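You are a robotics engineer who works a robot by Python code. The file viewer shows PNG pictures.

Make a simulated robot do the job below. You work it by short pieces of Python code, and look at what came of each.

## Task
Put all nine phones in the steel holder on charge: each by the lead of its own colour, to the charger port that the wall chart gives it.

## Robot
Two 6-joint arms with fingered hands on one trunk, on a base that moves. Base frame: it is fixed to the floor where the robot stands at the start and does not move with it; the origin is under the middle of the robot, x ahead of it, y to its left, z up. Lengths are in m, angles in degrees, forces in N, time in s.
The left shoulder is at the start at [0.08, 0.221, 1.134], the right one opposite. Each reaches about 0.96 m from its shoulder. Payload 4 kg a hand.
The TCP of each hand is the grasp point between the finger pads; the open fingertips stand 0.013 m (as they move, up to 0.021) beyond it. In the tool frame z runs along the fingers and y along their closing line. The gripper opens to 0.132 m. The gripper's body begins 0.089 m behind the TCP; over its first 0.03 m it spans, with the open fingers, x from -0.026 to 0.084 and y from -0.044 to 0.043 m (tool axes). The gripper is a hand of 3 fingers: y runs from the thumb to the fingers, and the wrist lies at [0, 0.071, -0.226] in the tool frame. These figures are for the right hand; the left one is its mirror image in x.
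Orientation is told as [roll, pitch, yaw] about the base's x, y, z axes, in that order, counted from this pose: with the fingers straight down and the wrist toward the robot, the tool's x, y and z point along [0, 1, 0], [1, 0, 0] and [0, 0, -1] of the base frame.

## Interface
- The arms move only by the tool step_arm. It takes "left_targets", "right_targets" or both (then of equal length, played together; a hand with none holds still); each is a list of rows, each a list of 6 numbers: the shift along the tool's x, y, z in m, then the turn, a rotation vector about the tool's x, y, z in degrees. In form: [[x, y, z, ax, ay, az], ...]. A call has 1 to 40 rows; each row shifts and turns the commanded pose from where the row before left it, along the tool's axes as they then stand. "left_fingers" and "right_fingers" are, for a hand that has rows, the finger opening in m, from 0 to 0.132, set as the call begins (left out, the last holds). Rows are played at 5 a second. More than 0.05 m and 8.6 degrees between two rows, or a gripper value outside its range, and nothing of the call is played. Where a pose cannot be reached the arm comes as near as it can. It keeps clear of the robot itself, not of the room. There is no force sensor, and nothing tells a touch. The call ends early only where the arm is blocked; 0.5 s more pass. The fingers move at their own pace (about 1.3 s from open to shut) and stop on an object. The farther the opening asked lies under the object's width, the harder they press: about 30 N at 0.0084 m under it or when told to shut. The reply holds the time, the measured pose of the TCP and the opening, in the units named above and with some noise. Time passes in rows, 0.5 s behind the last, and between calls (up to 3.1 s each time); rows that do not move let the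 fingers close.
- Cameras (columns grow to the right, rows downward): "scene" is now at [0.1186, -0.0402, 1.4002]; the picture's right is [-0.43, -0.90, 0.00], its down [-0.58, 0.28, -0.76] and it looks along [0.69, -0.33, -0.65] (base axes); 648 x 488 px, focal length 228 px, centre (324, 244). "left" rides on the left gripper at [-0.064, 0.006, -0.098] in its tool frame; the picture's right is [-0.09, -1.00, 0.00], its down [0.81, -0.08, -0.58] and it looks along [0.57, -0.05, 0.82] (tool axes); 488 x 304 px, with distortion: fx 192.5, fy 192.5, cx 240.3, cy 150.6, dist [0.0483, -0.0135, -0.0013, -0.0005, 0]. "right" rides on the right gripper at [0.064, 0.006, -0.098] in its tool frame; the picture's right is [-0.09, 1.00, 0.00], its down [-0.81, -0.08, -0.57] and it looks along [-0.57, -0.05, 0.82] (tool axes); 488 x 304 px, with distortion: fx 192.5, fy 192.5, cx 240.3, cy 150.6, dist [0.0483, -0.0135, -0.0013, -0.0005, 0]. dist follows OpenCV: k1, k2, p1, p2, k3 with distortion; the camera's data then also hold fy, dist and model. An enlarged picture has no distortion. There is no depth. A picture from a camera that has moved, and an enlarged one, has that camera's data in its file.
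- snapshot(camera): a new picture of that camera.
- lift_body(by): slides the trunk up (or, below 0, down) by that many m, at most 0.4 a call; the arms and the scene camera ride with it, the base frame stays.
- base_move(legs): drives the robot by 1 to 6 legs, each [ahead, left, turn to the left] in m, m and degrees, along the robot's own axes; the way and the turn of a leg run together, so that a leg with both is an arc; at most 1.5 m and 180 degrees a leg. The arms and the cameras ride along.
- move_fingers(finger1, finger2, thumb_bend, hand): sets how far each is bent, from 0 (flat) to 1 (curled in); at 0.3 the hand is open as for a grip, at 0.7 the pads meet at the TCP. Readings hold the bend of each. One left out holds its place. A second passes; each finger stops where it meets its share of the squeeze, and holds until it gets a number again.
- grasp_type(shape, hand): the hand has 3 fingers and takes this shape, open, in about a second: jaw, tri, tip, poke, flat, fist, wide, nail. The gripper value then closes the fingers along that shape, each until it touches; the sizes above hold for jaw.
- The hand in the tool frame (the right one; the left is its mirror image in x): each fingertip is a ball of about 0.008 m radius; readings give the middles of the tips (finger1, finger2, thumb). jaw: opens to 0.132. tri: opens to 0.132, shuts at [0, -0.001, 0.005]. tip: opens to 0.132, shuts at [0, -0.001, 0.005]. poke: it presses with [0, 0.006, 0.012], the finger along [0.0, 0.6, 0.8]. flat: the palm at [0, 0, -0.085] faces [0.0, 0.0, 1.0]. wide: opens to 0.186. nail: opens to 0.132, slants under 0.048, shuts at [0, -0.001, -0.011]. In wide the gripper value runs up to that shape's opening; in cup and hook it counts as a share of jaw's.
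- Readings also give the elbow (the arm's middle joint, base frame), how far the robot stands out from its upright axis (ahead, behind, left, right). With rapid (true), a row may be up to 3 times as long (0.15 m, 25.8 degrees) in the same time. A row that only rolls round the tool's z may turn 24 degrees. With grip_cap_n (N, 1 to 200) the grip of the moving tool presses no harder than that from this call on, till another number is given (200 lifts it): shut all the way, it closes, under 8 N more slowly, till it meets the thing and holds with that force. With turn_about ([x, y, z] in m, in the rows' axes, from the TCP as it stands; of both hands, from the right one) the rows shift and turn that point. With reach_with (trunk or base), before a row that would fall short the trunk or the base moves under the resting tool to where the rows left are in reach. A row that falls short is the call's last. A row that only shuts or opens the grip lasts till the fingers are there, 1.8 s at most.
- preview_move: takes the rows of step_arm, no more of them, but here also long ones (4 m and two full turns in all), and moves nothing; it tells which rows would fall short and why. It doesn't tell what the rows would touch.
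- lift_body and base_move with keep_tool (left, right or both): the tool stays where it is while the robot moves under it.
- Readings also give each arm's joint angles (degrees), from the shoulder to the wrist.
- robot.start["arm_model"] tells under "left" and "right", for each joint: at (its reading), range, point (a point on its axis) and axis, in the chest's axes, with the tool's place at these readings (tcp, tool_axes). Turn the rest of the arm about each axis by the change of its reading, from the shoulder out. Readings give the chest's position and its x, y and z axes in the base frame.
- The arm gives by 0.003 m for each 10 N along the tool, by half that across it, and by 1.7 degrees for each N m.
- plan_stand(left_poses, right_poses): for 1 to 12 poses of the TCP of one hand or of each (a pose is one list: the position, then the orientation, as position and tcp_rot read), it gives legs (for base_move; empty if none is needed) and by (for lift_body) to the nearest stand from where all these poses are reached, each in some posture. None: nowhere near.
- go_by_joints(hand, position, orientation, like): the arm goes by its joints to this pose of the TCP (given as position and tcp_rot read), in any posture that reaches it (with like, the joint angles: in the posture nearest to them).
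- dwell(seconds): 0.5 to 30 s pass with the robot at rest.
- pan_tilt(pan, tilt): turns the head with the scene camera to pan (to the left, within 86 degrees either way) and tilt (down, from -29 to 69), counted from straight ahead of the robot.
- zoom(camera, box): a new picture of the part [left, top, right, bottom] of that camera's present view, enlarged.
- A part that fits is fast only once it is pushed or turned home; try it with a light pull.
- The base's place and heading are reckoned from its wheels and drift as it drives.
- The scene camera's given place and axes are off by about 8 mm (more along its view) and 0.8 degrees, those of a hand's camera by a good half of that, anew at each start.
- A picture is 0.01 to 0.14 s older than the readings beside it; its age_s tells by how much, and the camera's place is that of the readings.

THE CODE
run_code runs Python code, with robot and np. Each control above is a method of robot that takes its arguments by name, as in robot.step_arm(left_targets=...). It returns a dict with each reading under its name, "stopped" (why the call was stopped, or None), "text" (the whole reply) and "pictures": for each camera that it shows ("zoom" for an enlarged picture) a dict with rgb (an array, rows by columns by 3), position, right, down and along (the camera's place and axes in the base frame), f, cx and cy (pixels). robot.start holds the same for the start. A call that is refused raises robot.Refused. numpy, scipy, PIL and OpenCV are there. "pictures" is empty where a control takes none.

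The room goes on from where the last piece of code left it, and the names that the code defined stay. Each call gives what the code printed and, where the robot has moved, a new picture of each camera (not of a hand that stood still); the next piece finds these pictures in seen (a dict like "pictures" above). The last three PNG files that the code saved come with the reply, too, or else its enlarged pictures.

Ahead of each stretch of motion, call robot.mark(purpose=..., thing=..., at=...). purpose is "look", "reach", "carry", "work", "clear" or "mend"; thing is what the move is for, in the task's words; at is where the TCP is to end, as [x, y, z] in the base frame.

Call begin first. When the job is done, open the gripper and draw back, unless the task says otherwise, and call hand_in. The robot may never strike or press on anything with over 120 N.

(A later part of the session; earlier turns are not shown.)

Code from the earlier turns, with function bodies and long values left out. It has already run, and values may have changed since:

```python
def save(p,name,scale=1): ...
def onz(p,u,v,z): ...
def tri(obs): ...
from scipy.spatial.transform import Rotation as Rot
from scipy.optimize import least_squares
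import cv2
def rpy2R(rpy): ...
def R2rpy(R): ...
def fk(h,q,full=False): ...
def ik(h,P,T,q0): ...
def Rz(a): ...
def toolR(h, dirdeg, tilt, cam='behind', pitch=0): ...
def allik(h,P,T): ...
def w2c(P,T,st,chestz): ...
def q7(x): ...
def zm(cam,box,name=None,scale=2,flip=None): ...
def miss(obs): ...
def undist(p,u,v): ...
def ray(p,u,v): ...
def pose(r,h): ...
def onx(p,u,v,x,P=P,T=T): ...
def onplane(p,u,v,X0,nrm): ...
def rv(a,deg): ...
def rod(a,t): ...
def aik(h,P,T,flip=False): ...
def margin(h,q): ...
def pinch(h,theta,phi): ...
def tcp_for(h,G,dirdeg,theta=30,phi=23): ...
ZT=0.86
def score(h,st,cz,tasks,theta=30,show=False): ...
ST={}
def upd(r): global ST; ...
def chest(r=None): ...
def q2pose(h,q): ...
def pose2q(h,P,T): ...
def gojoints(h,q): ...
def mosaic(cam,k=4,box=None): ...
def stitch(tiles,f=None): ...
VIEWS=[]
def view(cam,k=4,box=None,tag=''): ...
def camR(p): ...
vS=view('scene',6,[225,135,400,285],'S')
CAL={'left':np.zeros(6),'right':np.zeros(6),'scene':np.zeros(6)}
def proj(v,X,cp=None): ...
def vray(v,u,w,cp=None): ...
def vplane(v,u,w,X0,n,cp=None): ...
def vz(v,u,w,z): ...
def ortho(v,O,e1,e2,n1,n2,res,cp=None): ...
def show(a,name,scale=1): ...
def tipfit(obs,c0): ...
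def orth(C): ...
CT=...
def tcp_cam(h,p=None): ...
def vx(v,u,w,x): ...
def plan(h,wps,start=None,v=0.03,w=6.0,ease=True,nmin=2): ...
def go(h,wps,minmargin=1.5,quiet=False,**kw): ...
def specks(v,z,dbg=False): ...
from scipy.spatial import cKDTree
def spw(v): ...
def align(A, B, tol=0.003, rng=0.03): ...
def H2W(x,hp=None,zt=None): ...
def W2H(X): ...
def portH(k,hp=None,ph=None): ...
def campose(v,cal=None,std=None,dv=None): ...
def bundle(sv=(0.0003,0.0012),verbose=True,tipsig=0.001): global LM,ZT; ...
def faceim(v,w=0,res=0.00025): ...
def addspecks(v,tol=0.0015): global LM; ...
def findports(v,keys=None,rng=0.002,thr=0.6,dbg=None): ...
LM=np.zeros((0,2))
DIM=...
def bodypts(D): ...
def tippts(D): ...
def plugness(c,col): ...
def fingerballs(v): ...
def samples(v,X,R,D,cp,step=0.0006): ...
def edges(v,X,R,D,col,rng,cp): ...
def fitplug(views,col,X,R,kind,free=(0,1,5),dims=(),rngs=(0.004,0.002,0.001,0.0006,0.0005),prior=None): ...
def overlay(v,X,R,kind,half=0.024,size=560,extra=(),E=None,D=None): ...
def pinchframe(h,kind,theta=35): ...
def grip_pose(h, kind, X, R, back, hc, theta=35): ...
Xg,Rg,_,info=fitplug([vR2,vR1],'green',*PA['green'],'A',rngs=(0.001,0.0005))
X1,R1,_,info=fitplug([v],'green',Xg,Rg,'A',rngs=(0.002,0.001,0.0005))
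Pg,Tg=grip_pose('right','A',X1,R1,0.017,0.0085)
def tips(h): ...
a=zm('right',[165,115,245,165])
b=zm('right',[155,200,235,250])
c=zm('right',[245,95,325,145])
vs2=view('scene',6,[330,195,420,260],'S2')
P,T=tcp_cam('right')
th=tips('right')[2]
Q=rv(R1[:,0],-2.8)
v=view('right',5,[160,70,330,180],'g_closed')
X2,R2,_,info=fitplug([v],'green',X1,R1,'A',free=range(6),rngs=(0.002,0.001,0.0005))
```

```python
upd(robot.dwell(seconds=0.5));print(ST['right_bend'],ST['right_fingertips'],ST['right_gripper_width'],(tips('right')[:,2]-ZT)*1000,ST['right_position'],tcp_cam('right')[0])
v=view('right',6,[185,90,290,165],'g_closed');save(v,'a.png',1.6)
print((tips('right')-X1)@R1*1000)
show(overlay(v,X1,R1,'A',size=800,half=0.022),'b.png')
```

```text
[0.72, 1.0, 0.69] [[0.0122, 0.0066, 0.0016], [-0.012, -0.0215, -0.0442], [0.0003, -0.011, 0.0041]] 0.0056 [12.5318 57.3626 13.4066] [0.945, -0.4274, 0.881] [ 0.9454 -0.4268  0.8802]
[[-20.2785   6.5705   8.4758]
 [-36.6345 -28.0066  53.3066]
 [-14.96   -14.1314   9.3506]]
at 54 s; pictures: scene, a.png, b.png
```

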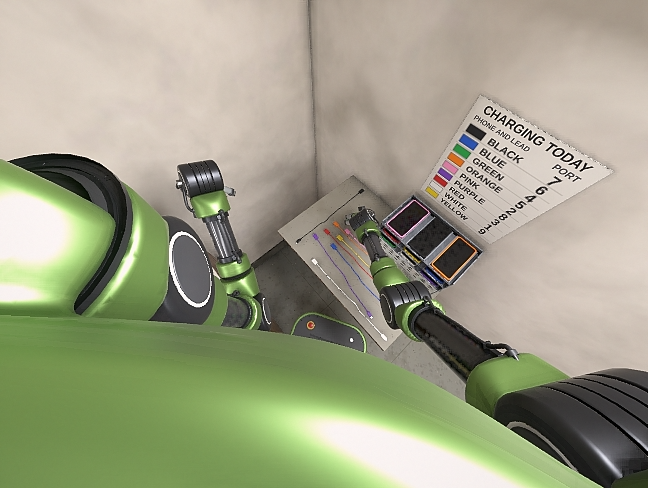

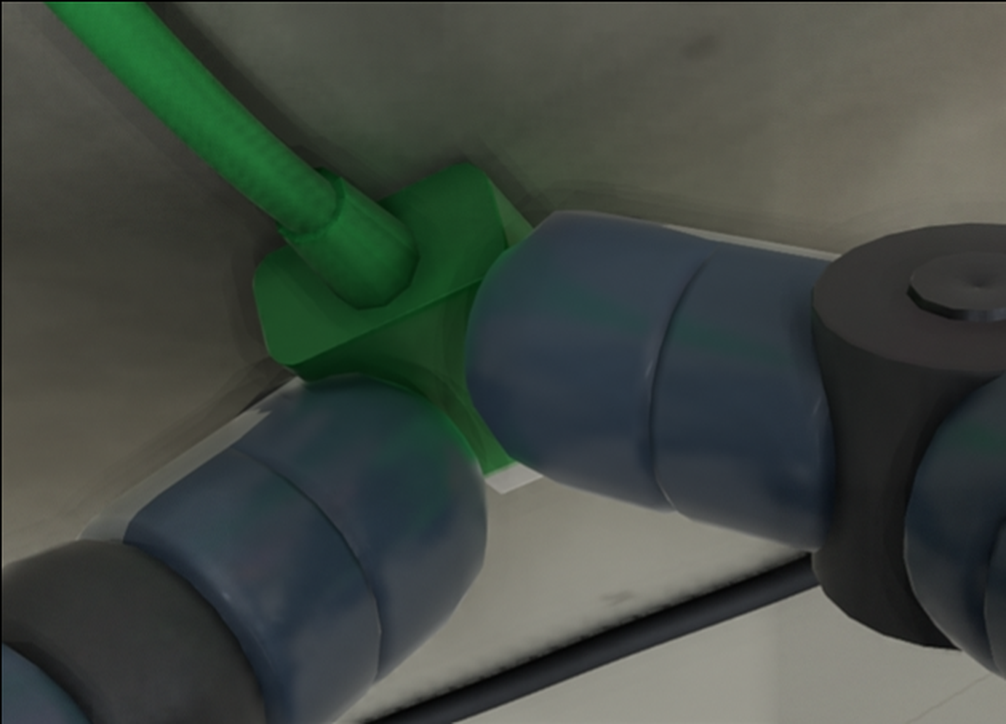

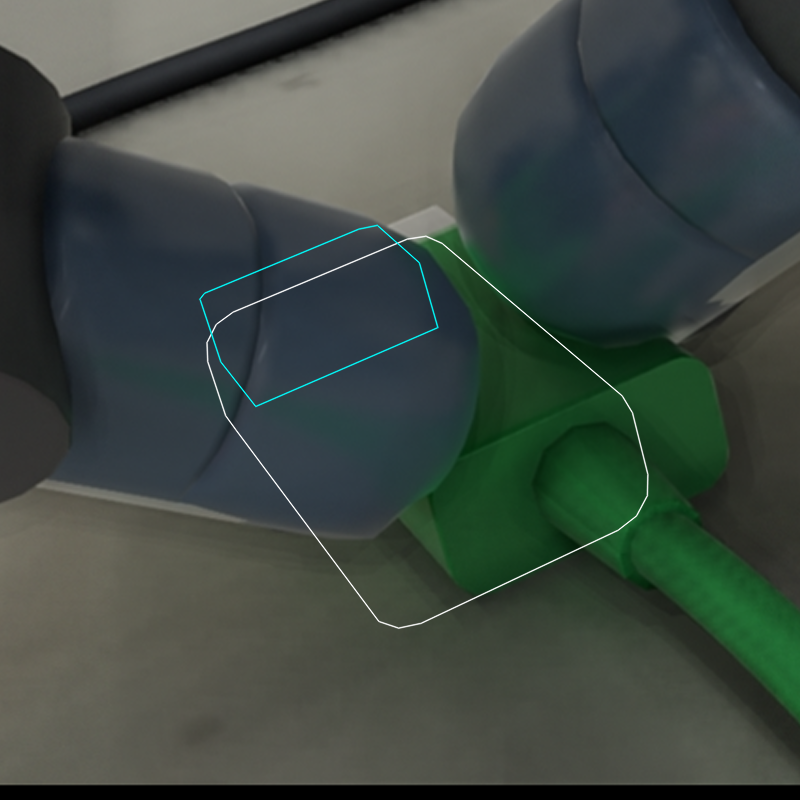

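```python
robot.mark(purpose='carry',thing='green lead, wide plug, to port 4',at=H2W([0.033,0.02,0.035]).tolist())
P,T=tcp_cam('right')
go('right',[(P+[0,0,0.016],T)],v=0.006,nmin=3)
print(ST['right_bend'],ST['right_fingertips'],ST['right_gripper_width'],(tips('right')[:,2]-ZT)*1000,ST['right_position'],tcp_cam('right')[0])
v=view('right',6,[185,80,290,165],'g_lift');save(v,'a.png',1.6)
```

```text
right 5 rows; margin 23 err mm [-0.63  3.84 -3.54] deg [0.4  0.26 0.12] chest z 1.5601 t 55.0
[0.76, 1.0, 0.72] [[0.0116, -0.002, -0.0026], [-0.012, -0.0215, -0.0442], [-0.0006, -0.0067, 0.0032]] 0.0 [27.0867 69.7895 27.9108] [0.9431, -0.4252, 0.8919] [ 0.9448 -0.423   0.8927]
at 55 s; pictures: scene, right, a.png
```

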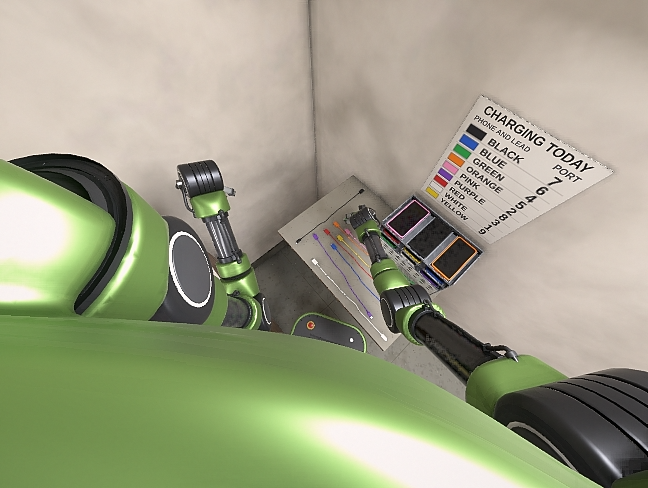

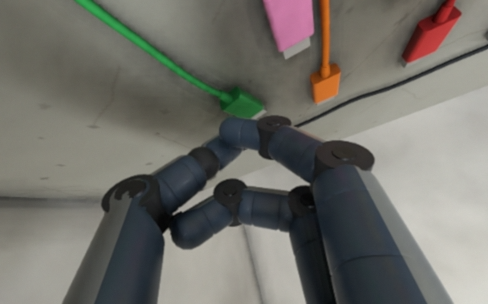

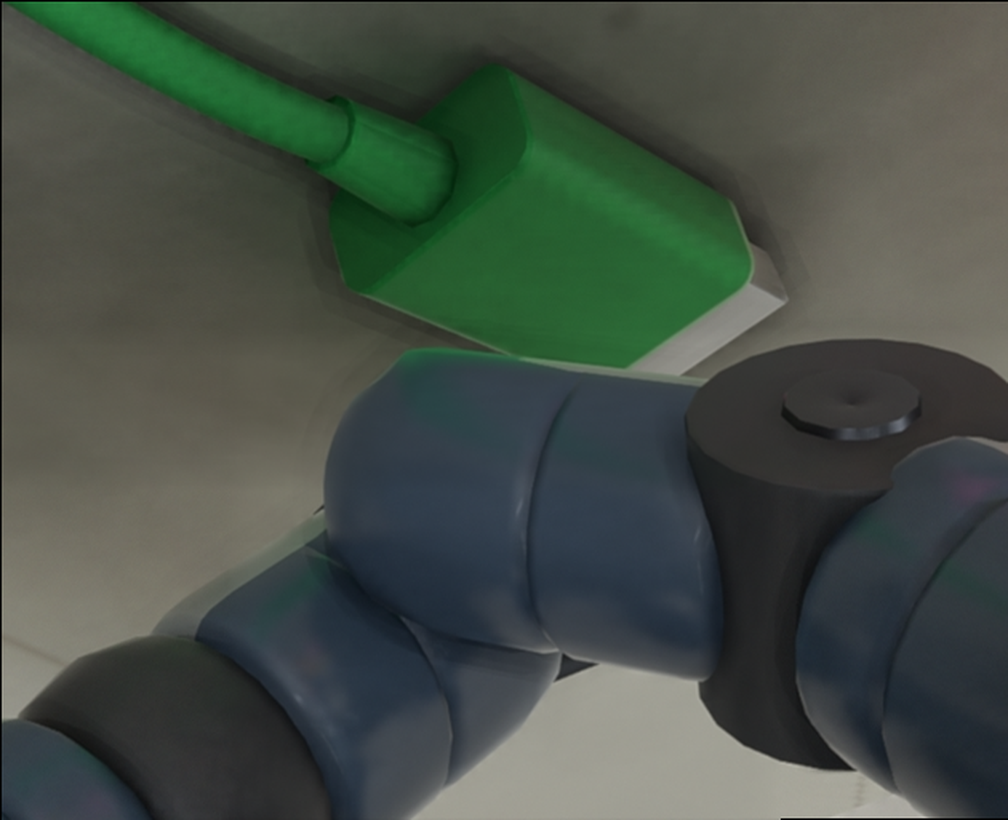

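```python
robot.mark(purpose='mend',thing='green lead, wide plug: pinch it again, lightly',at=[0.945,-0.425,0.877])
upd(robot.move_fingers(finger1=0.635,thumb_bend=0.64,hand='right'));print(ST['right_fingertips'],ST['right_position'],tcp_cam('right')[0])
v=view('right',4,[40,0,400,200],'g2');addspecks(v,0.0035);print(v['spid'],[x['spid'] for x in VIEWS if x['tag']=='g_hover'])
Xc=vz(v,*[0,0],ZT);save(v,'a.png')
for vv in (v,[x for x in VIEWS if x['tag']=='g_hover'][0]):
    A=spw(vv);d,j=cKDTree(LM[:60]).query(A);print(((A-LM[j])*1000).round(1).tolist())
```

```text
[[0.0122, 0.0182, 0.005], [-0.012, -0.0215, -0.0442], [0.0, -0.0187, 0.0041]] [0.943, -0.4251, 0.8919] [ 0.9446 -0.4229  0.8926]
[ 5 11 14 65 -1] [array([ 5, 11, 14, 17, 64, 30])]
[[2.3, 0.2], [1.3, 0.6], [1.7, 0.6], [-31.7, 5.4], [3.6, 1.9]]
[[0.9, -0.1], [0.6, 0.1], [0.8, 0.1], [0.6, 0.2], [-15.4, 1.4], [1.0, 0.1]]
at 56 s; pictures: scene, right, a.png
```

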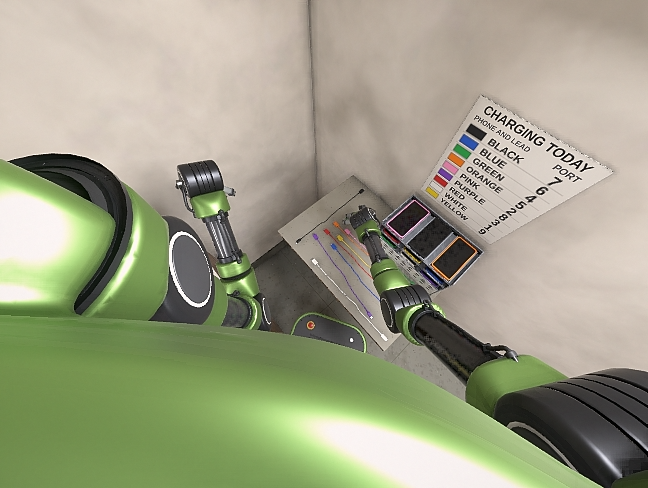

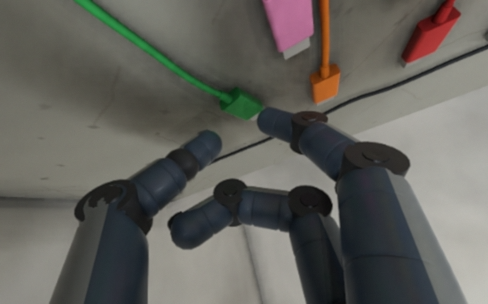

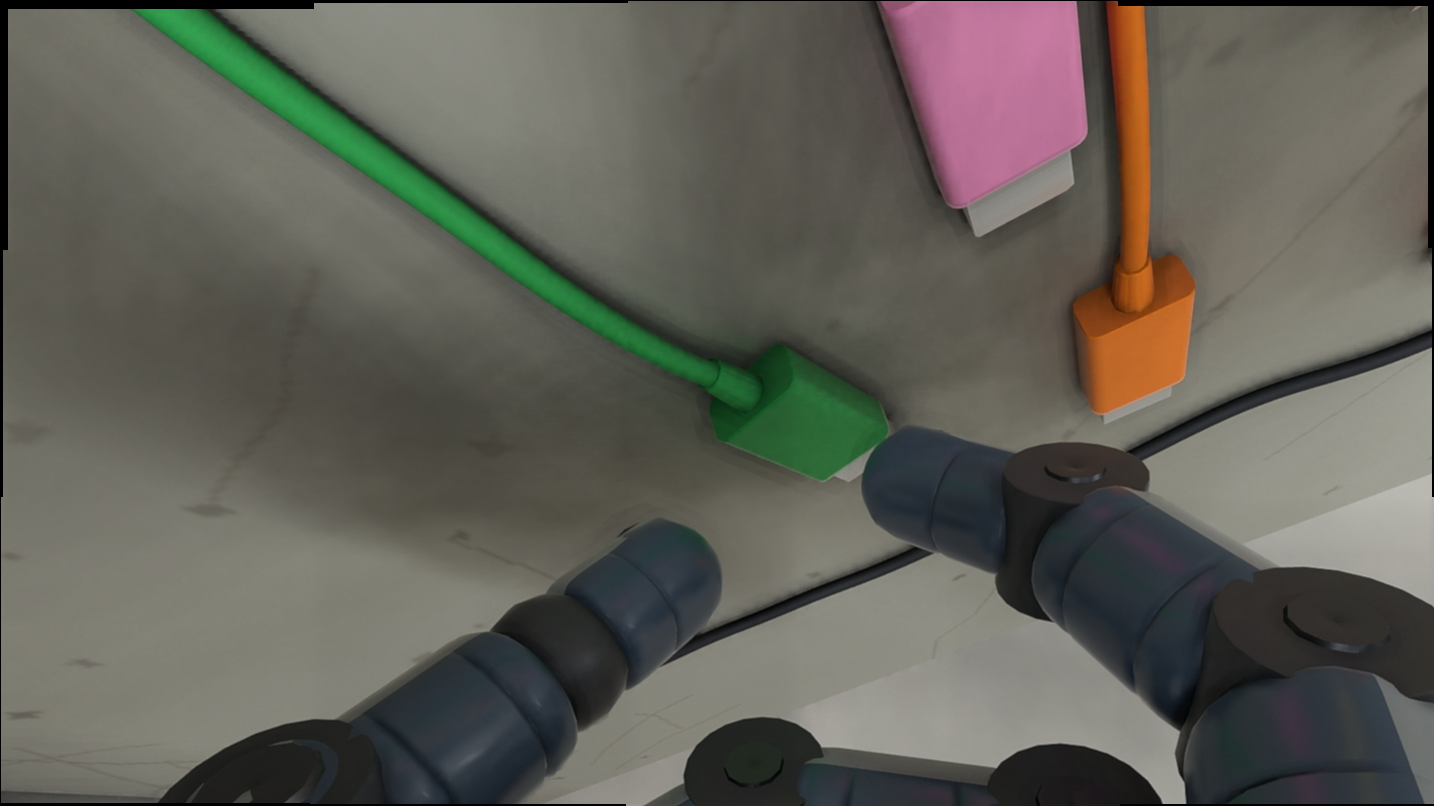

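```python
LRES=0.0002
def lpatch(v,xy,half,cp=None):
    n=int(round(2*half/LRES));im=ortho(v,[xy[0]+half,xy[1]-half,ZT],[-1,0,0],[0,1,0],n,n,LRES,cp).astype(np.float32)
    g=np.log(im.mean(2)+5);return cv2.GaussianBlur(g,(0,0),1.5)-cv2.GaussianBlur(g,(0,0),14),im
def build_templates():
    global TPL
    TPL={}
    for v in VIEWS:
        if 'spid' not in v or v['tag'] not in('R0','R1','R2','L1','S','S1'): continue
        o,R=campose(v)
        for (u,w),j in zip(v['sp'],v['spid']):
            if j<0: continue
            X=np.r_[LM[j],ZT];d=np.linalg.norm(X-o);q=d/v['f']/((o[2]-ZT)/d)*(1.4 if v['cam']=='right' else 1)
            cnt=sum(j in x.get('spid',[]) for x in VIEWS)
            if cnt>=2 and(j not in TPL or q<TPL[j][0]):
                t,_=lpatch(v,vz(v,u,w,ZT)[:2],0.009);TPL[j]=(q,t[18:-18,18:-18].copy())
build_templates();print(len(TPL))
def matchspecks(v,rng=0.004,thr=0.72):
    cp=campose(v);sp=[];ids=[]
    for j,(q,t) in TPL.items():
        X=np.r_[LM[j],ZT];Y=(X-cp[0])@cp[1]
        if Y[2]<0.03 or (cp[0][2]-ZT)/np.linalg.norm(Y)<0.2: continue
        uv=proj(v,X,cp)
        if not(5<uv[0]<v['rgb'].shape[1]-5 and 5<uv[1]<v['rgb'].shape[0]-5): continue
        half=0.0054+rng+0.002;g,im=lpatch(v,LM[j],half,cp);g=g[10:-10,10:-10]
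        cc=cv2.matchTemplate(g,t,cv2.TM_CCOEFF_NORMED);b,a=np.unravel_index(cc.argmax(),cc.shape)
        if cc.max()<thr or min(a,b)<1 or a>cc.shape[1]-2 or b>cc.shape[0]-2: continue
        k=g[b:b+t.shape[0],a:a+t.shape[1]].std()/t.std()
        if not 0.4<k<1.8: continue
        da=0.5*(cc[b,a-1]-cc[b,a+1])/(cc[b,a-1]-2*cc[b,a]+cc[b,a+1]);db=0.5*(cc[b-1,a]-cc[b+1,a])/(cc[b-1,a]-2*cc[b,a]+cc[b+1,a])
        Xo=X+[-(a+da-(cc.shape[1]-1)/2)*LRES,(b+db-(cc.shape[0]-1)/2)*LRES,0];sp.append(proj(v,Xo,cp));ids.append(j)
    v['sp']=np.array(sp).reshape(-1,2);v['spid']=np.array(ids,int)
def locate(v,ports=False,spk=True,quiet=False,sig=(0.0009,0.002),rng=0.004):
    v['dv']=np.zeros(6);v['po']={};v['sp']=np.zeros((0,2));v['spid']=np.zeros(0,int)
    for it,rg in enumerate((rng,0.0012)):
        if spk: matchspecks(v,rg)
        if ports: findports(v,None if ports is True else ports,rng=min(rg,0.003))
        ks=list(v['po']);X=np.vstack([np.c_[LM[v['spid']],np.full(len(v['spid']),ZT)],H2W(np.array([portH(k) for k in ks]).reshape(-1,3))])
        uv=np.vstack([v['sp'],np.array([v['po'][k] for k in ks]).reshape(-1,2)])
        def f(x):
            o,R=campose(v,dv=x/1000);Y=(X-o)@R;e=(Y[:,:2]/Y[:,2:]-(uv-[v['cx'],v['cy']])/v['f'])*Y[:,2:];f.e=np.linalg.norm(e,axis=1)
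            return np.r_[(e/np.hypot(0.00006,Y[:,2:]*0.4/v['f'])).ravel(),x/1000/np.repeat(sig,3)]
        s=least_squares(f,v['dv']*1000,loss='soft_l1');s=least_squares(f,s.x,loss='cauchy',f_scale=2.5);v['dv']=s.x/1000;f(s.x)
    sd=np.sqrt(np.diag(np.linalg.inv(s.jac.T@s.jac+1e-6*np.eye(6))))
    if not quiet: print('locate',v['tag'],len(v['spid']),ks,'med',(np.median(f.e)*1000).round(2) if len(X) else None,'dv',s.x[:3].round(2),np.degrees(s.x[3:]/1000).round(2),'sd',sd[:3].round(2))
    return true_tcp(v)
def true_tcp(v):
    h=v['cam'];c=CAL[h];o,R=campose(v);C=R@Rot.from_rotvec(c[3:]).as_matrix().T;p=o-C@c[:3];T=C@CT[h][1].T
    return p-T@CT[h][0],T
def fingerballs(v):
    h=v['cam']
    if h=='scene' or 'st' not in v: return []
    P,T=true_tcp(v);ft=np.array(v['st'][h+'_fingertips']);out=[]
    for tip,d in((ft[0],np.array([0,0.75,-0.66])),(ft[2],np.array([0,-0.55,-0.83]))):
        for s in(0,0.005,0.01,0.016,0.022): out.append((P+T@(tip+d*s),0.0098))
    return out
for vv in VIEWS:
    if vv['tag'] in('g_hover','g2','R2','R1'):
        sv={k:vv.get(k) for k in('sp','spid','dv','po')};P,T=locate(vv);vv.pop('fb',None)
        print('   vs cam',((tcp_cam('right',vv)[0]-P)*1000).round(2),'vs reading',((pose(vv['st'],'right')[0]-P)*1000).round(2),np.degrees(Rot.from_matrix(pose(vv['st'],'right')[1]@T.T).as_rotvec()).round(2))
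    elif 'dv' not in vv: vv.update(dv=np.zeros(6),po={},spid=np.zeros(0,int),sp=np.zeros((0,2)))
def guess(v,front,rear,kind):
    z=ZT+DIM[kind]['H'];a=vz(v,*front,z);b=vz(v,*rear,z);d=a-b;a[2]=ZT+DIM[kind]['H']/2
    return a,Rz(np.degrees(np.arctan2(d[1],d[0])))
X1,R1,_,info=fitplug([v],'green',*guess(v,(855,458),(755,410),'A'),'A');print(X1,Rot.from_matrix(R1).as_rotvec(degrees=True),info)
show(overlay(v,X1,R1,'A',E=fitplug.E[0]),'a.png')
```

```text
54
locate R1 38 [] med 0.03 dv [-0.45  0.11 -0.11] [ 0.05  0.01 -0.05] sd [0.19 0.19 0.1 ]
   vs cam [0.31 0.33 0.07] vs reading [ 0.73  0.51 -0.61] [ 0.01 -0.04 -0.15]
locate R2 26 [] med 0.03 dv [ 0.25 -0.02  0.12] [-0.07 -0.02  0.05] sd [0.11 0.14 0.05]
   vs cam [-0.22 -0.15 -0.05] vs reading [0.1  0.33 0.07] [-0.05 -0.14 -0.03]
locate g_hover 7 [] med 0.06 dv [-0.22 -0.02 -0.6 ] [ 0.04 -0.03 -0.01] sd [0.18 0.12 0.11]
   vs cam [ 0.67 -0.02 -0.06] vs reading [-0.52 -0.5  -0.6 ] [ 0.02 -0.03 -0.01]
locate g2 6 [] med 0.04 dv [-2.03 -0.33  0.02] [-0.03  0.07 -0.07] sd [0.16 0.14 0.1 ]
   vs cam [0.92 1.5  0.73] vs reading [-0.7  -0.7   0.01] [ 0.03 -0.05 -0.21]
[ 0.9591 -0.4135  0.8653] [ 0.      0.     12.7894] {'n': 98, 'tot': 98, 'inl': 98, 'med': 0.052}
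at 56 s; pictures: a.png
```

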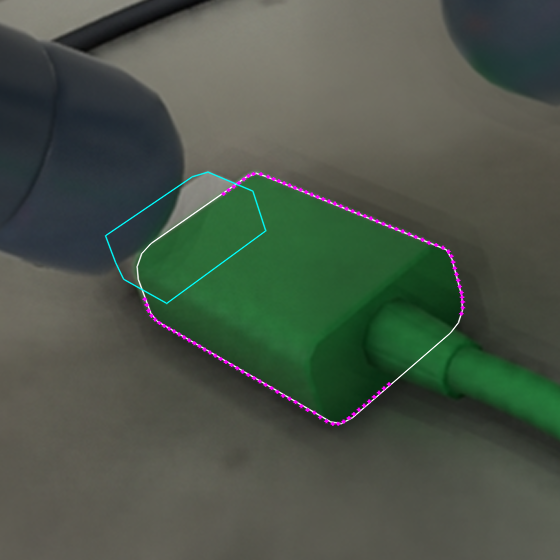

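```python
CMD={'right':true_tcp(v),'left':tcp_cam('left')}
def go(h,wps,minmargin=1.5,quiet=False,cap=None,**kw):
    ex={} if cap is None else dict(grip_cap_n=cap)
    rows,mg,qs=plan(h,wps,start=CMD[h],**kw)
    if min(mg)<minmargin:
        print('margins',np.round(mg),qs[int(np.argmin(mg))]);raise RuntimeError('joint margin')
    for i in range(0,len(rows),40):
        upd(robot.step_arm(**{h+'_targets':rows[i:i+40].tolist()},**ex))
        if ST['stopped']: print('STOPPED',ST['stopped']);CMD[h]=pose(ST,h);raise RuntimeError('stopped')
    CMD[h]=(np.array(wps[-1][0],float),wps[-1][1])
    P,T=pose(ST,h);e=P-wps[-1][0];er=np.degrees(Rot.from_matrix(T@wps[-1][1].T).as_rotvec())
    if not quiet: print(h,len(rows),'rows; margin',round(min(mg)),'reading-cmd mm',(e*1000).round(1),'deg',er.round(2),'chest',ST['chest position'][2],'t',ST['t'])
def look(h,k=4,box=(40,0,400,200),tag='',sync=False,**kw):
    v=view(h,k,list(box),tag);P,T=locate(v,**kw)
    print('   true-cmd mm',((P-CMD[h][0])*1000).round(2),np.degrees(Rot.from_matrix(T@CMD[h][1].T).as_rotvec()).round(2))
    if sync: CMD[h]=(P,T)
    return v
def vtips(v):
    P,T=true_tcp(v);return P+np.array(v['st'][v['cam']+'_fingertips'])@T.T
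Pg,Tg=grip_pose('right','A',X1,R1,0.016,0.0112)
go('right',[(Pg+[0,0,0.012],Tg),(Pg,Tg)],v=0.008,cap=8)
v=look('right',tag='g_down2');print(ST['right_fingertips'],(vtips(v)[:,2]-ZT)*1000)
X2,R2,_,info=fitplug([v],'green',X1,R1,'A',rngs=(0.002,0.001,0.0005));print((X2-X1)*1000,info,((vtips(v)-X2)@R2*1000).round(1))
show(overlay(v,X2,R2,'A',size=800,half=0.03),'a.png')
```

```text
right 7 rows; margin 20 reading-cmd mm [ 0.8 -0.8  0.1] deg [-0.12  0.1  -0.06] chest 1.5602 t 57.8
locate g_down2 11 [] med 0.06 dv [-1.23  0.06 -0.04] [-0.05  0.15 -0.11] sd [0.14 0.11 0.08]
   true-cmd mm [ 0.48 -1.17  0.83] [-0.06  0.08  0.06]
[[0.0122, 0.0182, 0.005], [-0.012, -0.0215, -0.0442], [-0.0003, -0.0182, 0.0045]] [13.0175 55.7261 10.6415]
[-0.1811 -0.2852  0.    ] {'n': 81, 'tot': 95, 'inl': 68, 'med': 0.029} [[-14.5  18.5   8.9]
 [-35.6 -29.6  51.6]
 [-15.8 -19.9   6.5]]
at 58 s; pictures: scene, right, a.png
```

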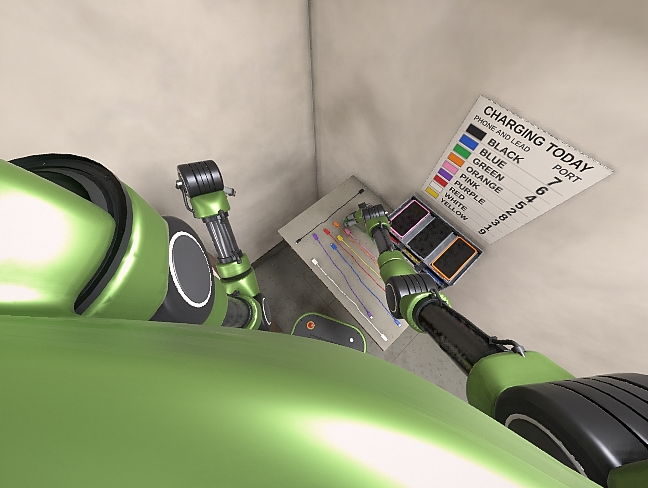

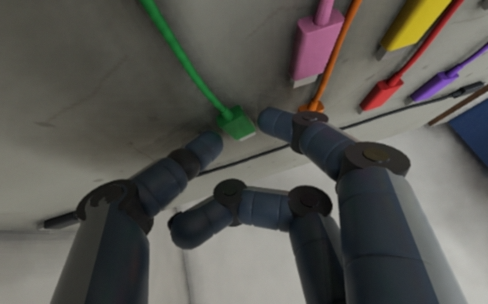

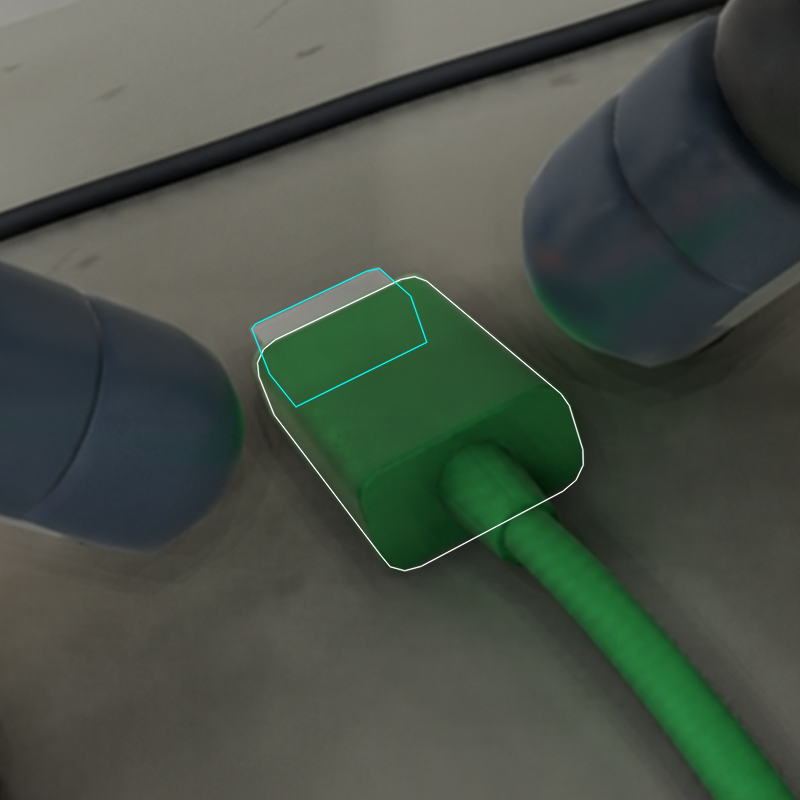

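```python
P,T=CMD['right'];th=vtips(v)[2]-[0,0,0.01];Q=rv(R1[:,0],-2.0)
go('right',[(th+Q@(P-th)+[0,0,-0.0004],Q@T)],nmin=1)
upd(robot.move_fingers(finger1=0.685,thumb_bend=0.69,hand='right'));print(ST['right_bend'],ST['right_fingertips'],ST['right_gripper_width'])
v=look('right',tag='g_cl2');print((vtips(v)[:,2]-ZT)*1000)
X2,R2,_,info=fitplug([v],'green',X1,R1,'A',rngs=(0.002,0.001,0.0005));print((X2-X1)*1000,info,((vtips(v)-X2)@R2*1000).round(1),Rot.from_matrix(R1.T@R2).as_rotvec(degrees=True))
show(overlay(v,X2,R2,'A',size=800,half=0.03),'a.png')
```

```text
right 1 rows; margin 21 reading-cmd mm [-0.7  0.8  0.3] deg [ 0.17 -0.09 -0.05] chest 1.5601 t 58.6
[0.67, 1.0, 0.65] [[0.0117, 0.0121, 0.0047], [-0.012, -0.0215, -0.0442], [-0.0007, -0.0161, 0.004]] 0.0161
locate g_cl2 10 [] med 0.06 dv [-0.23  0.15  0.93] [-0.02  0.11 -0.1 ] sd [0.16 0.13 0.1 ]
   true-cmd mm [-0.22 -0.27  1.15] [ 0.08 -0.16 -0.02]
[10.7196 55.7675 11.5678]
[-0.155  -0.6938  0.    ] {'n': 68, 'tot': 70, 'inl': 55, 'med': 0.031} [[-16.5  14.5   6.6]
 [-36.3 -26.3  51.6]
 [-15.6 -16.3   7.4]] [ 0.      0.     -0.1806]
at 60 s; pictures: scene, right, a.png
```

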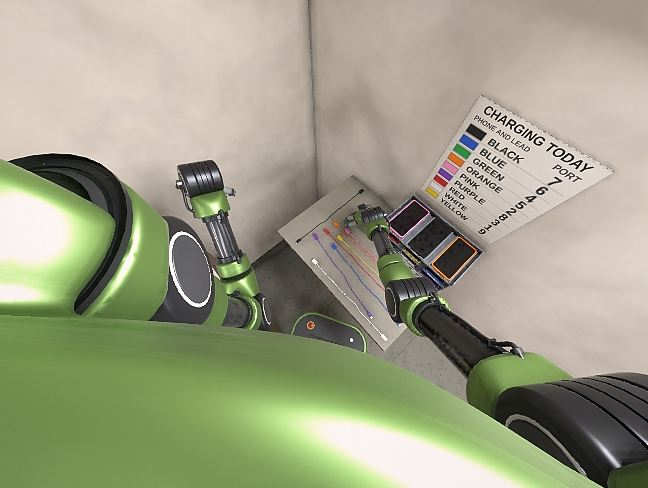

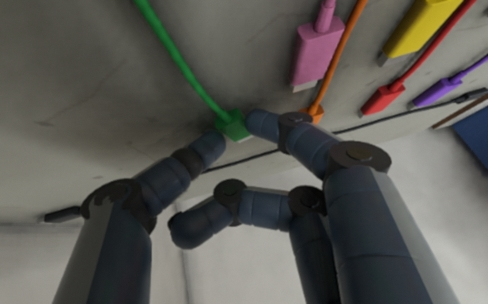

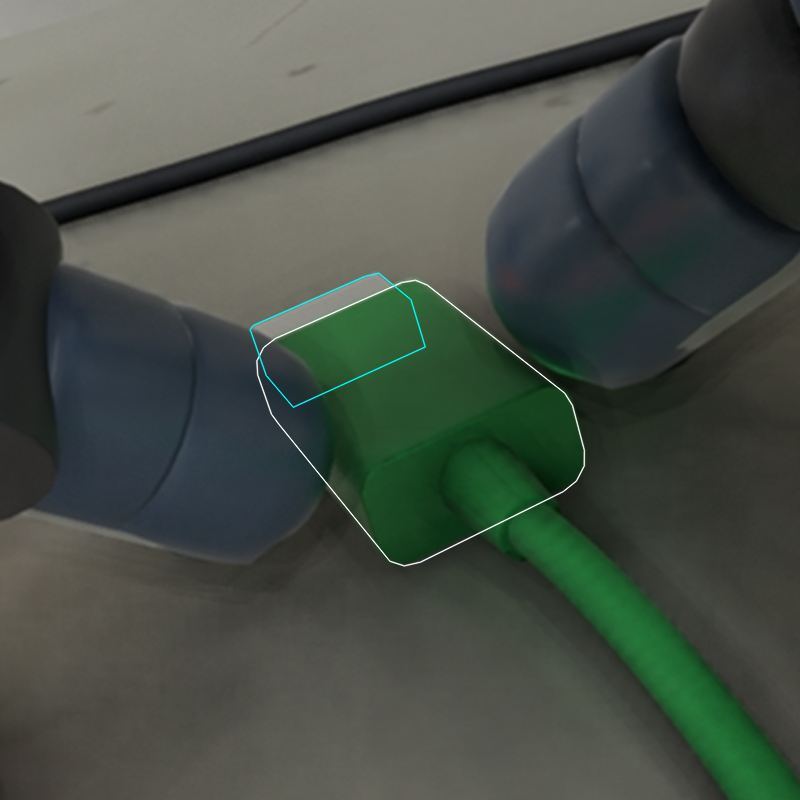

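```python
robot.mark(purpose='carry',thing='green lead, wide plug, to port 4',at=H2W([0.033,0.02,0.035]).tolist())
P,T=CMD['right']
go('right',[(P+[0,0,0.016],T)],v=0.005,nmin=3)
print(ST['right_bend'],ST['right_fingertips'],ST['right_gripper_width'])
v=look('right',tag='g_lift2')
X3,R3,_,info=fitplug([v],'green',X2+[0,0,0.014],R2,'A',free=range(6));print((X3-X2)*1000,info,((vtips(v)-X3)@R3*1000).round(1),Rot.from_matrix(R2.T@R3).as_rotvec(degrees=True))
show(overlay(v,X3,R3,'A',size=800,half=0.03),'a.png')
```

```text
right 6 rows; margin 21 reading-cmd mm [ 1.1 -0.8 -1.2] deg [ 0.07 -0.08 -0.15] chest 1.5601 t 61.1
[0.68, 1.0, 0.67] [[0.0117, 0.0121, 0.0047], [-0.012, -0.0215, -0.0442], [-0.0009, -0.0164, 0.0052]] 0.0144
locate g_lift2 9 [] med 0.1 dv [-0.86  0.43  0.92] [-0.03  0.11 -0.08] sd [0.21 0.14 0.08]
   true-cmd mm [ 0.93 -0.14 -0.75] [ 0.12 -0.12 -0.04]
[-3.6784  2.0792  6.5291] {'n': 15, 'tot': 72, 'inl': 14, 'med': 0.092} [[-15.    0.9  16. ]
 [-37.8 -58.3  23.4]
 [-10.9 -23.8  -2.6]] [-37.4381   9.5029  -1.6348]
at 61 s; pictures: scene, right, a.png
```

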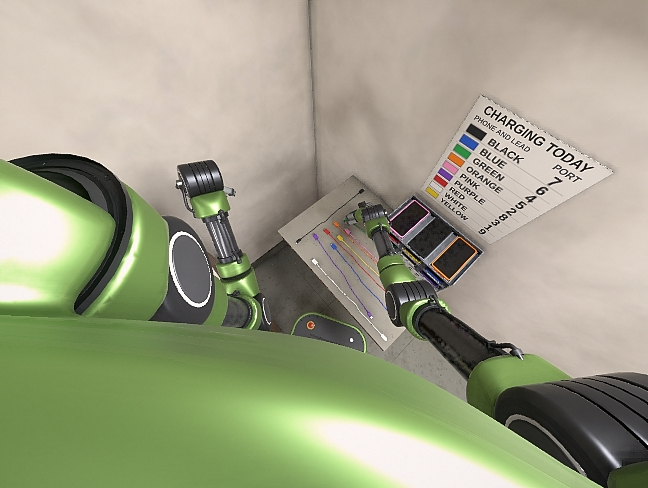

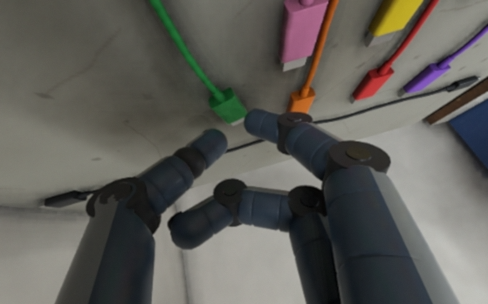

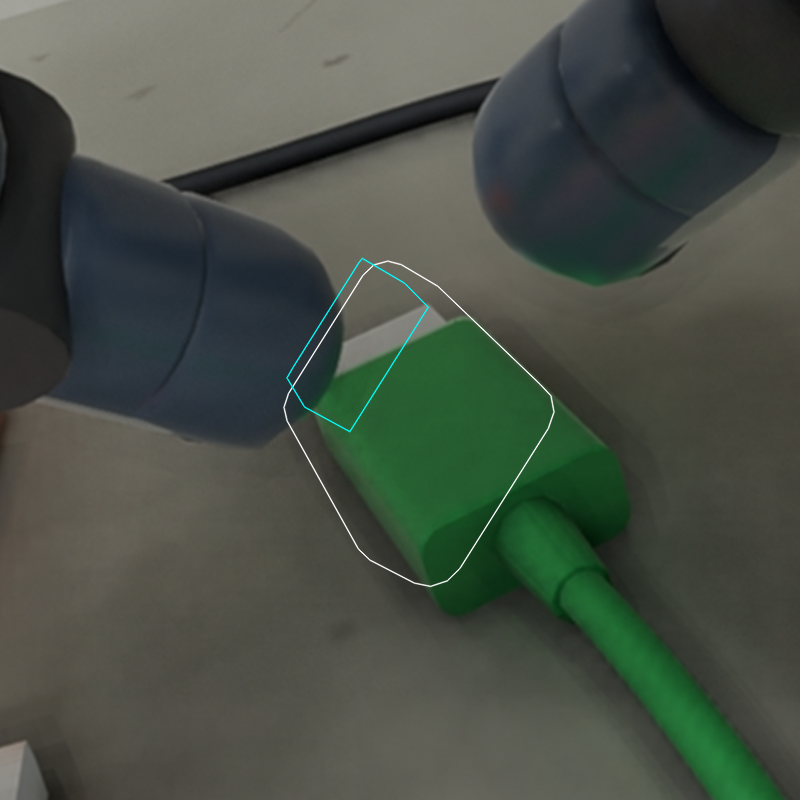

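```python
robot.mark(purpose='mend',thing='green lead, wide plug: pinch it again',at=[0.945,-0.42,0.877])
upd(robot.dwell(seconds=1.0));print(ST['right_bend'],ST['right_fingertips'],ST['right_gripper_width'])
va=[x for x in VIEWS if x['tag'] in('g_down2','g_cl2','g_lift2')]
v=look('right',tag='g_lift3');va.append(v)
def crop(v,x0,y0,x1,y1,f=900):
    s=f/v['f'];M=np.array([[s,0,-x0*f-v['cx']*s],[0,s,-y0*f-v['cy']*s]]);return cv2.warpAffine(v['rgb'],M,(int((x1-x0)*f),int((y1-y0)*f)),flags=cv2.INTER_CUBIC)
ims=[crop(x,-0.4,-0.32,0.35,0.15) for x in va]
for im in ims:
    for x in range(0,im.shape[1],50): im[:,x]=(im[:,x]*0.6+100).astype(np.uint8)
show(np.vstack([np.hstack(ims[:2]),np.hstack(ims[2:])]),'a.png')
```

```text
[0.68, 1.0, 0.67] [[0.0117, 0.0121, 0.0047], [-0.012, -0.0215, -0.0442], [-0.0009, -0.0164, 0.0052]] 0.0144
locate g_lift3 10 [] med 0.13 dv [-1.1   0.47  0.97] [-0.01  0.18 -0.07] sd [0.14 0.13 0.08]
   true-cmd mm [ 0.86 -0.12 -0.81] [ 0.19 -0.12  0.02]
at 62 s; pictures: scene, a.png
```

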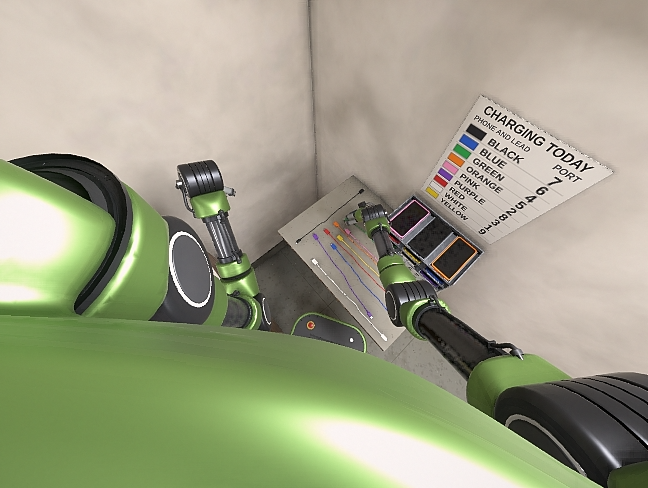

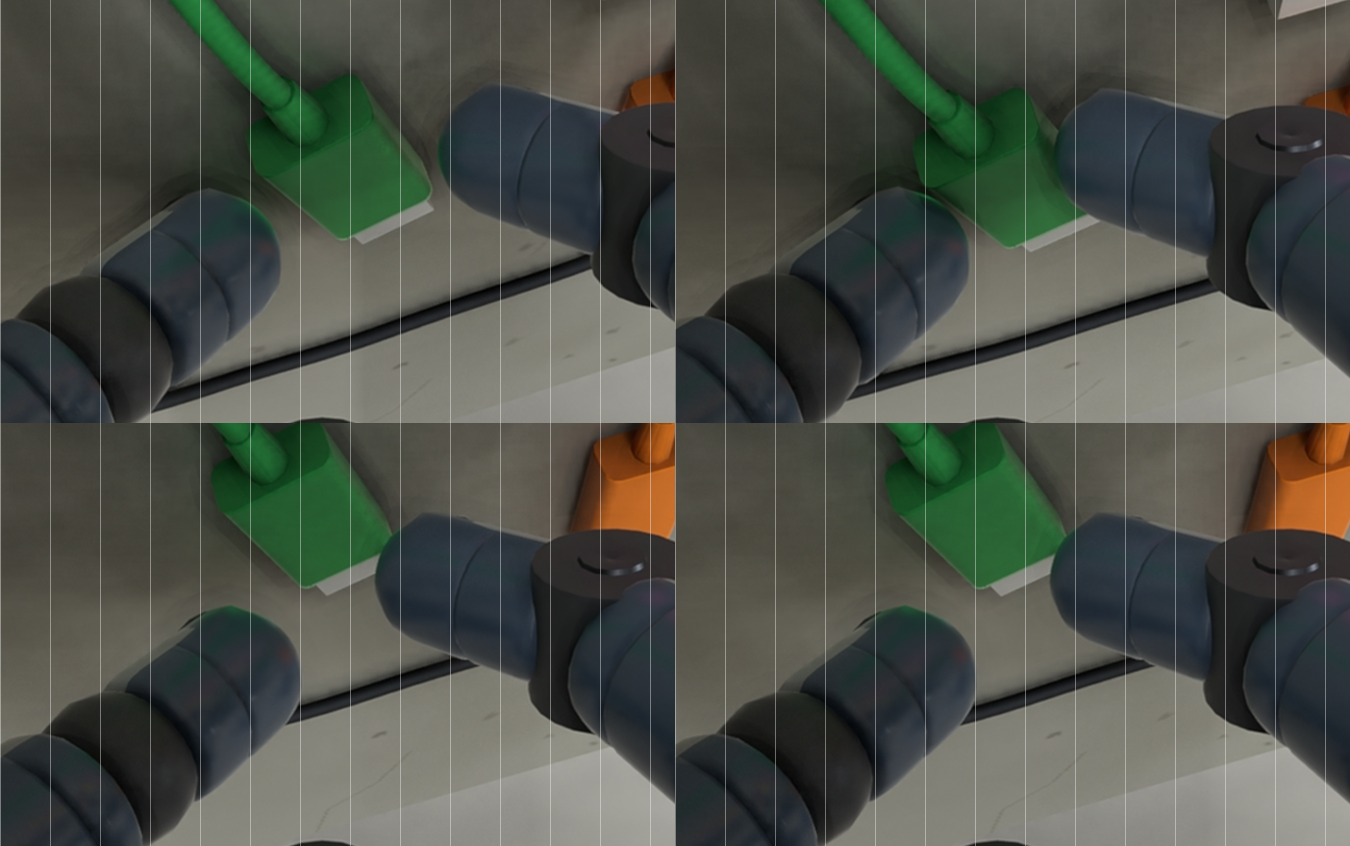

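```python
X1,R1,_,info=fitplug([v],'green',X2,R2,'A');print((X1-X2)*1000,info,Rot.from_matrix(R2.T@R1).as_rotvec(degrees=True))
upd(robot.move_fingers(finger1=0.648,thumb_bend=0.648,hand='right'));print(ST['right_fingertips'])
P,T=CMD['right']
go('right',[(P+[0,0,-0.016]+R1@[0,0.0005,0],T)],v=0.006)
v=look('right',tag='g_down3');print(ST['right_fingertips'],(vtips(v)[:,2]-ZT)*1000,((vtips(v)-X1)@R1*1000).round(1))
upd(robot.move_fingers(finger1=0.76,thumb_bend=0.76,hand='right'));print(ST['right_bend'],ST['right_fingertips'],ST['right_gripper_width'])
upd(robot.dwell(seconds=0.5));print(ST['right_bend'],ST['right_fingertips'],ST['right_gripper_width'])
v2=look('right',tag='g_cl3');print((vtips(v2)[:,2]-ZT)*1000)
X2,R2,_,info=fitplug([v2],'green',X1,R1,'A',rngs=(0.002,0.001,0.0005));print((X2-X1)*1000,info,((vtips(v2)-X2)@R2*1000).round(1),Rot.from_matrix(R1.T@R2).as_rotvec(degrees=True))
show(np.hstack([crop(x,-0.4,-0.32,0.35,0.15) for x in(v,v2)]),'a.png')
```

```text
[ 0.319  -0.3543  0.    ] {'n': 77, 'tot': 102, 'inl': 67, 'med': 0.037} [ 0.      0.     -0.7487]
[[0.0116, 0.019, 0.0047], [-0.012, -0.0215, -0.0442], [0.0001, -0.0188, 0.0041]]
right 5 rows; margin 21 reading-cmd mm [ 0.7 -0.2  1.6] deg [-0.04 -0.17  0.02] chest 1.5602 t 64.5
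locate g_down3 11 [] med 0.04 dv [-0.27 -0.4  -0.3 ] [-0.05  0.06 -0.1 ] sd [0.16 0.11 0.08]
   true-cmd mm [ 0.4  -0.27  1.75] [-0.01 -0.23 -0.04]
[[0.0116, 0.019, 0.0047], [-0.012, -0.0215, -0.0442], [0.0001, -0.0188, 0.0041]] [12.8732 56.3918 11.0845] [[-14.2  21.4   8.7]
 [-35.6 -25.9  52.2]
 [-16.4 -18.    6.9]]
[0.7, 1.0, 0.67] [[0.0123, 0.0101, 0.0023], [-0.012, -0.0215, -0.0442], [0.0004, -0.0112, 0.0034]] 0.0095
[0.7, 1.0, 0.68] [[0.0123, 0.0101, 0.0023], [-0.012, -0.0215, -0.0442], [-0.0004, -0.0112, 0.0024]] 0.009
locate g_cl3 10 [] med 0.04 dv [-2.54 -0.33 -0.25] [ 0.1   0.2  -0.05] sd [0.16 0.13 0.1 ]
   true-cmd mm [ 0.87 -0.41  0.56] [ 0.15 -0.17  0.02]
[11.3395 55.1354 13.2069]
[0.1213 0.7761 0.    ] {'n': 41, 'tot': 41, 'inl': 37, 'med': 0.061} [[-18.5  12.4   7.2]
 [-35.5 -26.9  51. ]
 [-14.7 -12.    9.1]] [0.     0.     0.0741]
at 66 s; pictures: scene, right, a.png
```

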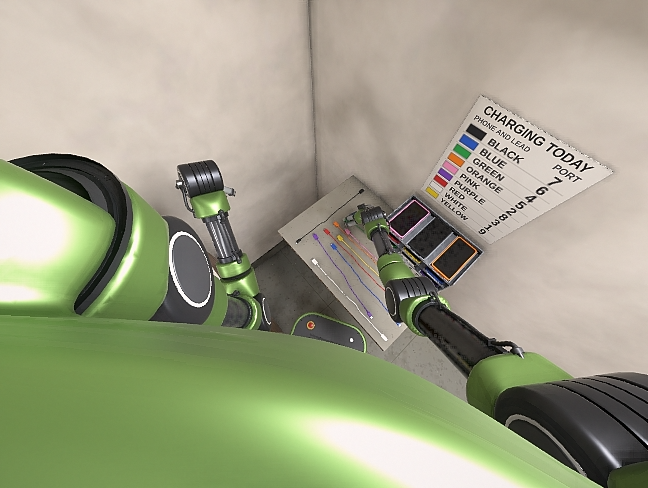

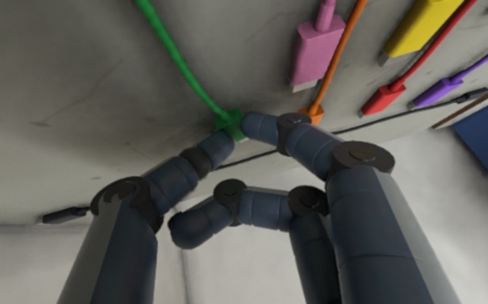

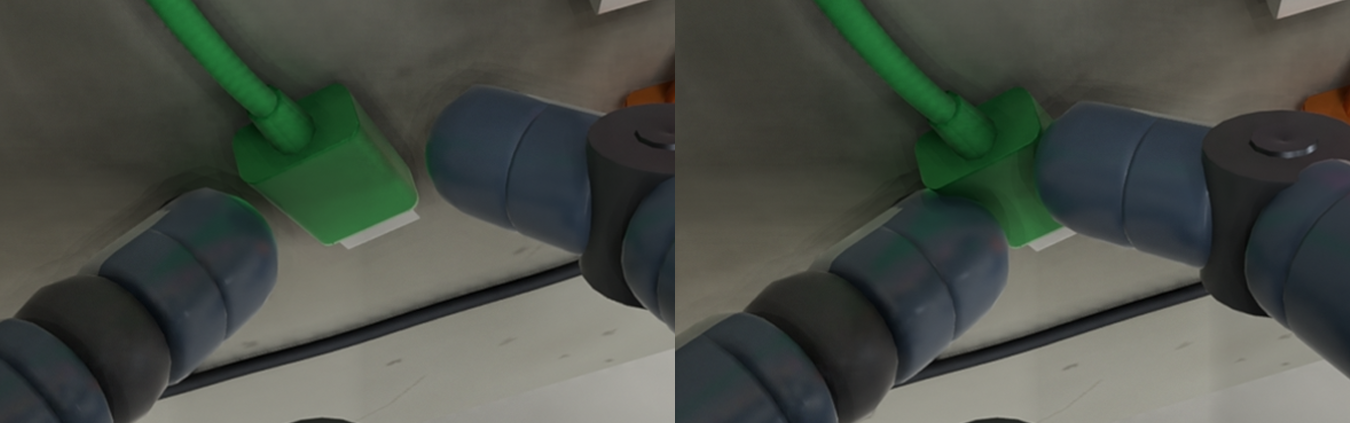

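```python
def pinchframe(h,kind,theta=35,FT=None):
    sg=1 if h=='right' else -1
    F,Tm=[np.array(a,float)*[sg,1,1] for a in (FT or PINCH[kind])];n=(F-Tm)/np.linalg.norm(F-Tm)
    z=np.array([0,0,1.]);z=z-n*(z@n);z/=np.linalg.norm(z);a0=np.cross(n,z);a0*=np.sign(a0[0]*-sg)
    t=np.radians(theta);fw=a0*np.cos(t)+z*np.sin(t);up=a0*np.sin(t)-z*np.cos(t)
    return np.array([fw,np.cross(up,fw),up]).T,(F+Tm)/2
PINCH={'A':((0.012,0.0125,0.004),(0,-0.0112,0.0037))}
print('F1 dip',vx(v2,*(np.array([v2['cx'],v2['cy']])+np.array([(1265-675)/900-0.4,215/900-0.32])*v2['f']),0.012))
upd(robot.move_fingers(finger1=0.635,hand='right'));print(ST['right_bend'],ST['right_fingertips'])
Pg,Tg=grip_pose('right','A',X2,R2,0.016,0.0098)
Pg=Pg+R2@[0,-0.0028,0]
go('right',[(Pg,Tg)],nmin=2)
v=look('right',tag='g_down4');X1,R1,_,info=fitplug([v],'green',X2,R2,'A',rngs=(0.002,0.001,0.0005))
print((X1-X2)*1000,ST['right_fingertips'],(vtips(v)[:,2]-ZT)*1000,((vtips(v)-X1)@R1*1000).round(1))
show(crop(v,-0.4,-0.32,0.35,0.15),'a.png')
```

```text
F1 dip [ 0.012   0.0245 -0.0106]
[0.65, 1.0, 0.68] [[0.012, 0.0188, 0.0017], [-0.012, -0.0215, -0.0442], [-0.0004, -0.0112, 0.0024]]
right 2 rows; margin 19 reading-cmd mm [ 1.1 -0.9 -0.7] deg [0.2  0.05 0.1 ] chest 1.5601 t 68.3
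locate g_down4 7 [] med 0.04 dv [-2.62  0.24 -0.79] [-0.04  0.17 -0.05] sd [0.15 0.12 0.09]
   true-cmd mm [ 1.19 -0.08  0.34] [ 0.19 -0.01  0.18]
[-0.5032  2.3406  0.    ] [[0.0123, 0.0202, 0.0004], [-0.012, -0.0215, -0.0442], [-0.0004, -0.0112, 0.0024]] [15.0729 52.6131 11.3773] [[-14.   15.1  10.9]
 [-38.2 -33.   48.5]
 [-15.8 -18.5   7.2]]
at 68 s; pictures: scene, right, a.png
```

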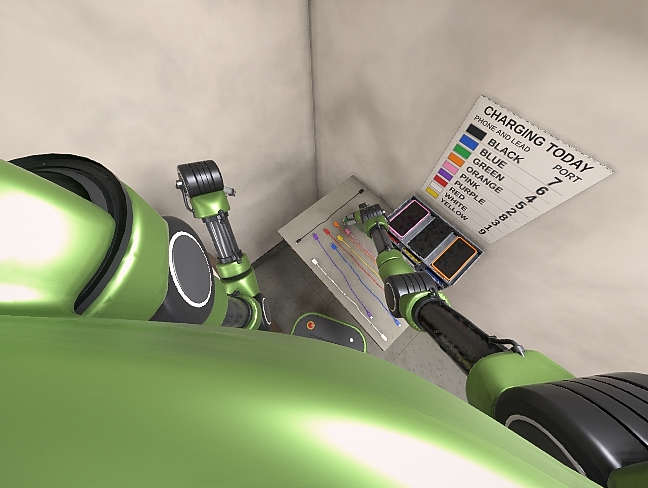

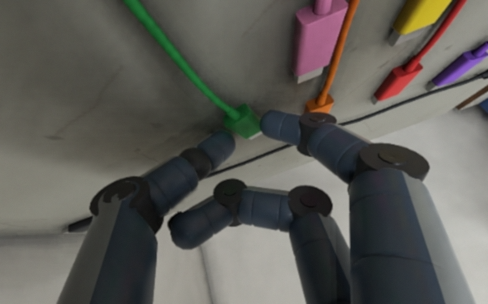

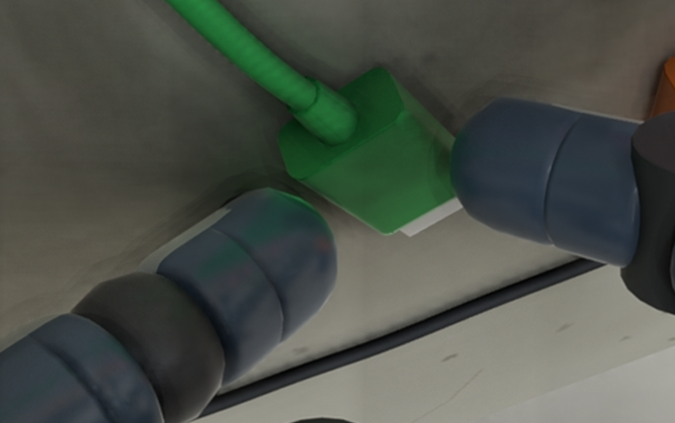

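```python
upd(robot.dwell(seconds=1.0));print(ST['right_bend'],ST['right_fingertips'])
v3=view('right',4,[140,60,400,230],'tmp');show(np.hstack([crop(x,-0.4,-0.32,0.65,0.3,700) for x in([x for x in VIEWS if x['tag']=='g_down3'][0],v3)]),'a.png')
```

```text
[0.64, 1.0, 0.67] [[0.0123, 0.0202, 0.0004], [-0.012, -0.0215, -0.0442], [-0.0004, -0.0112, 0.0024]]
at 69 s; pictures: scene, a.png
```

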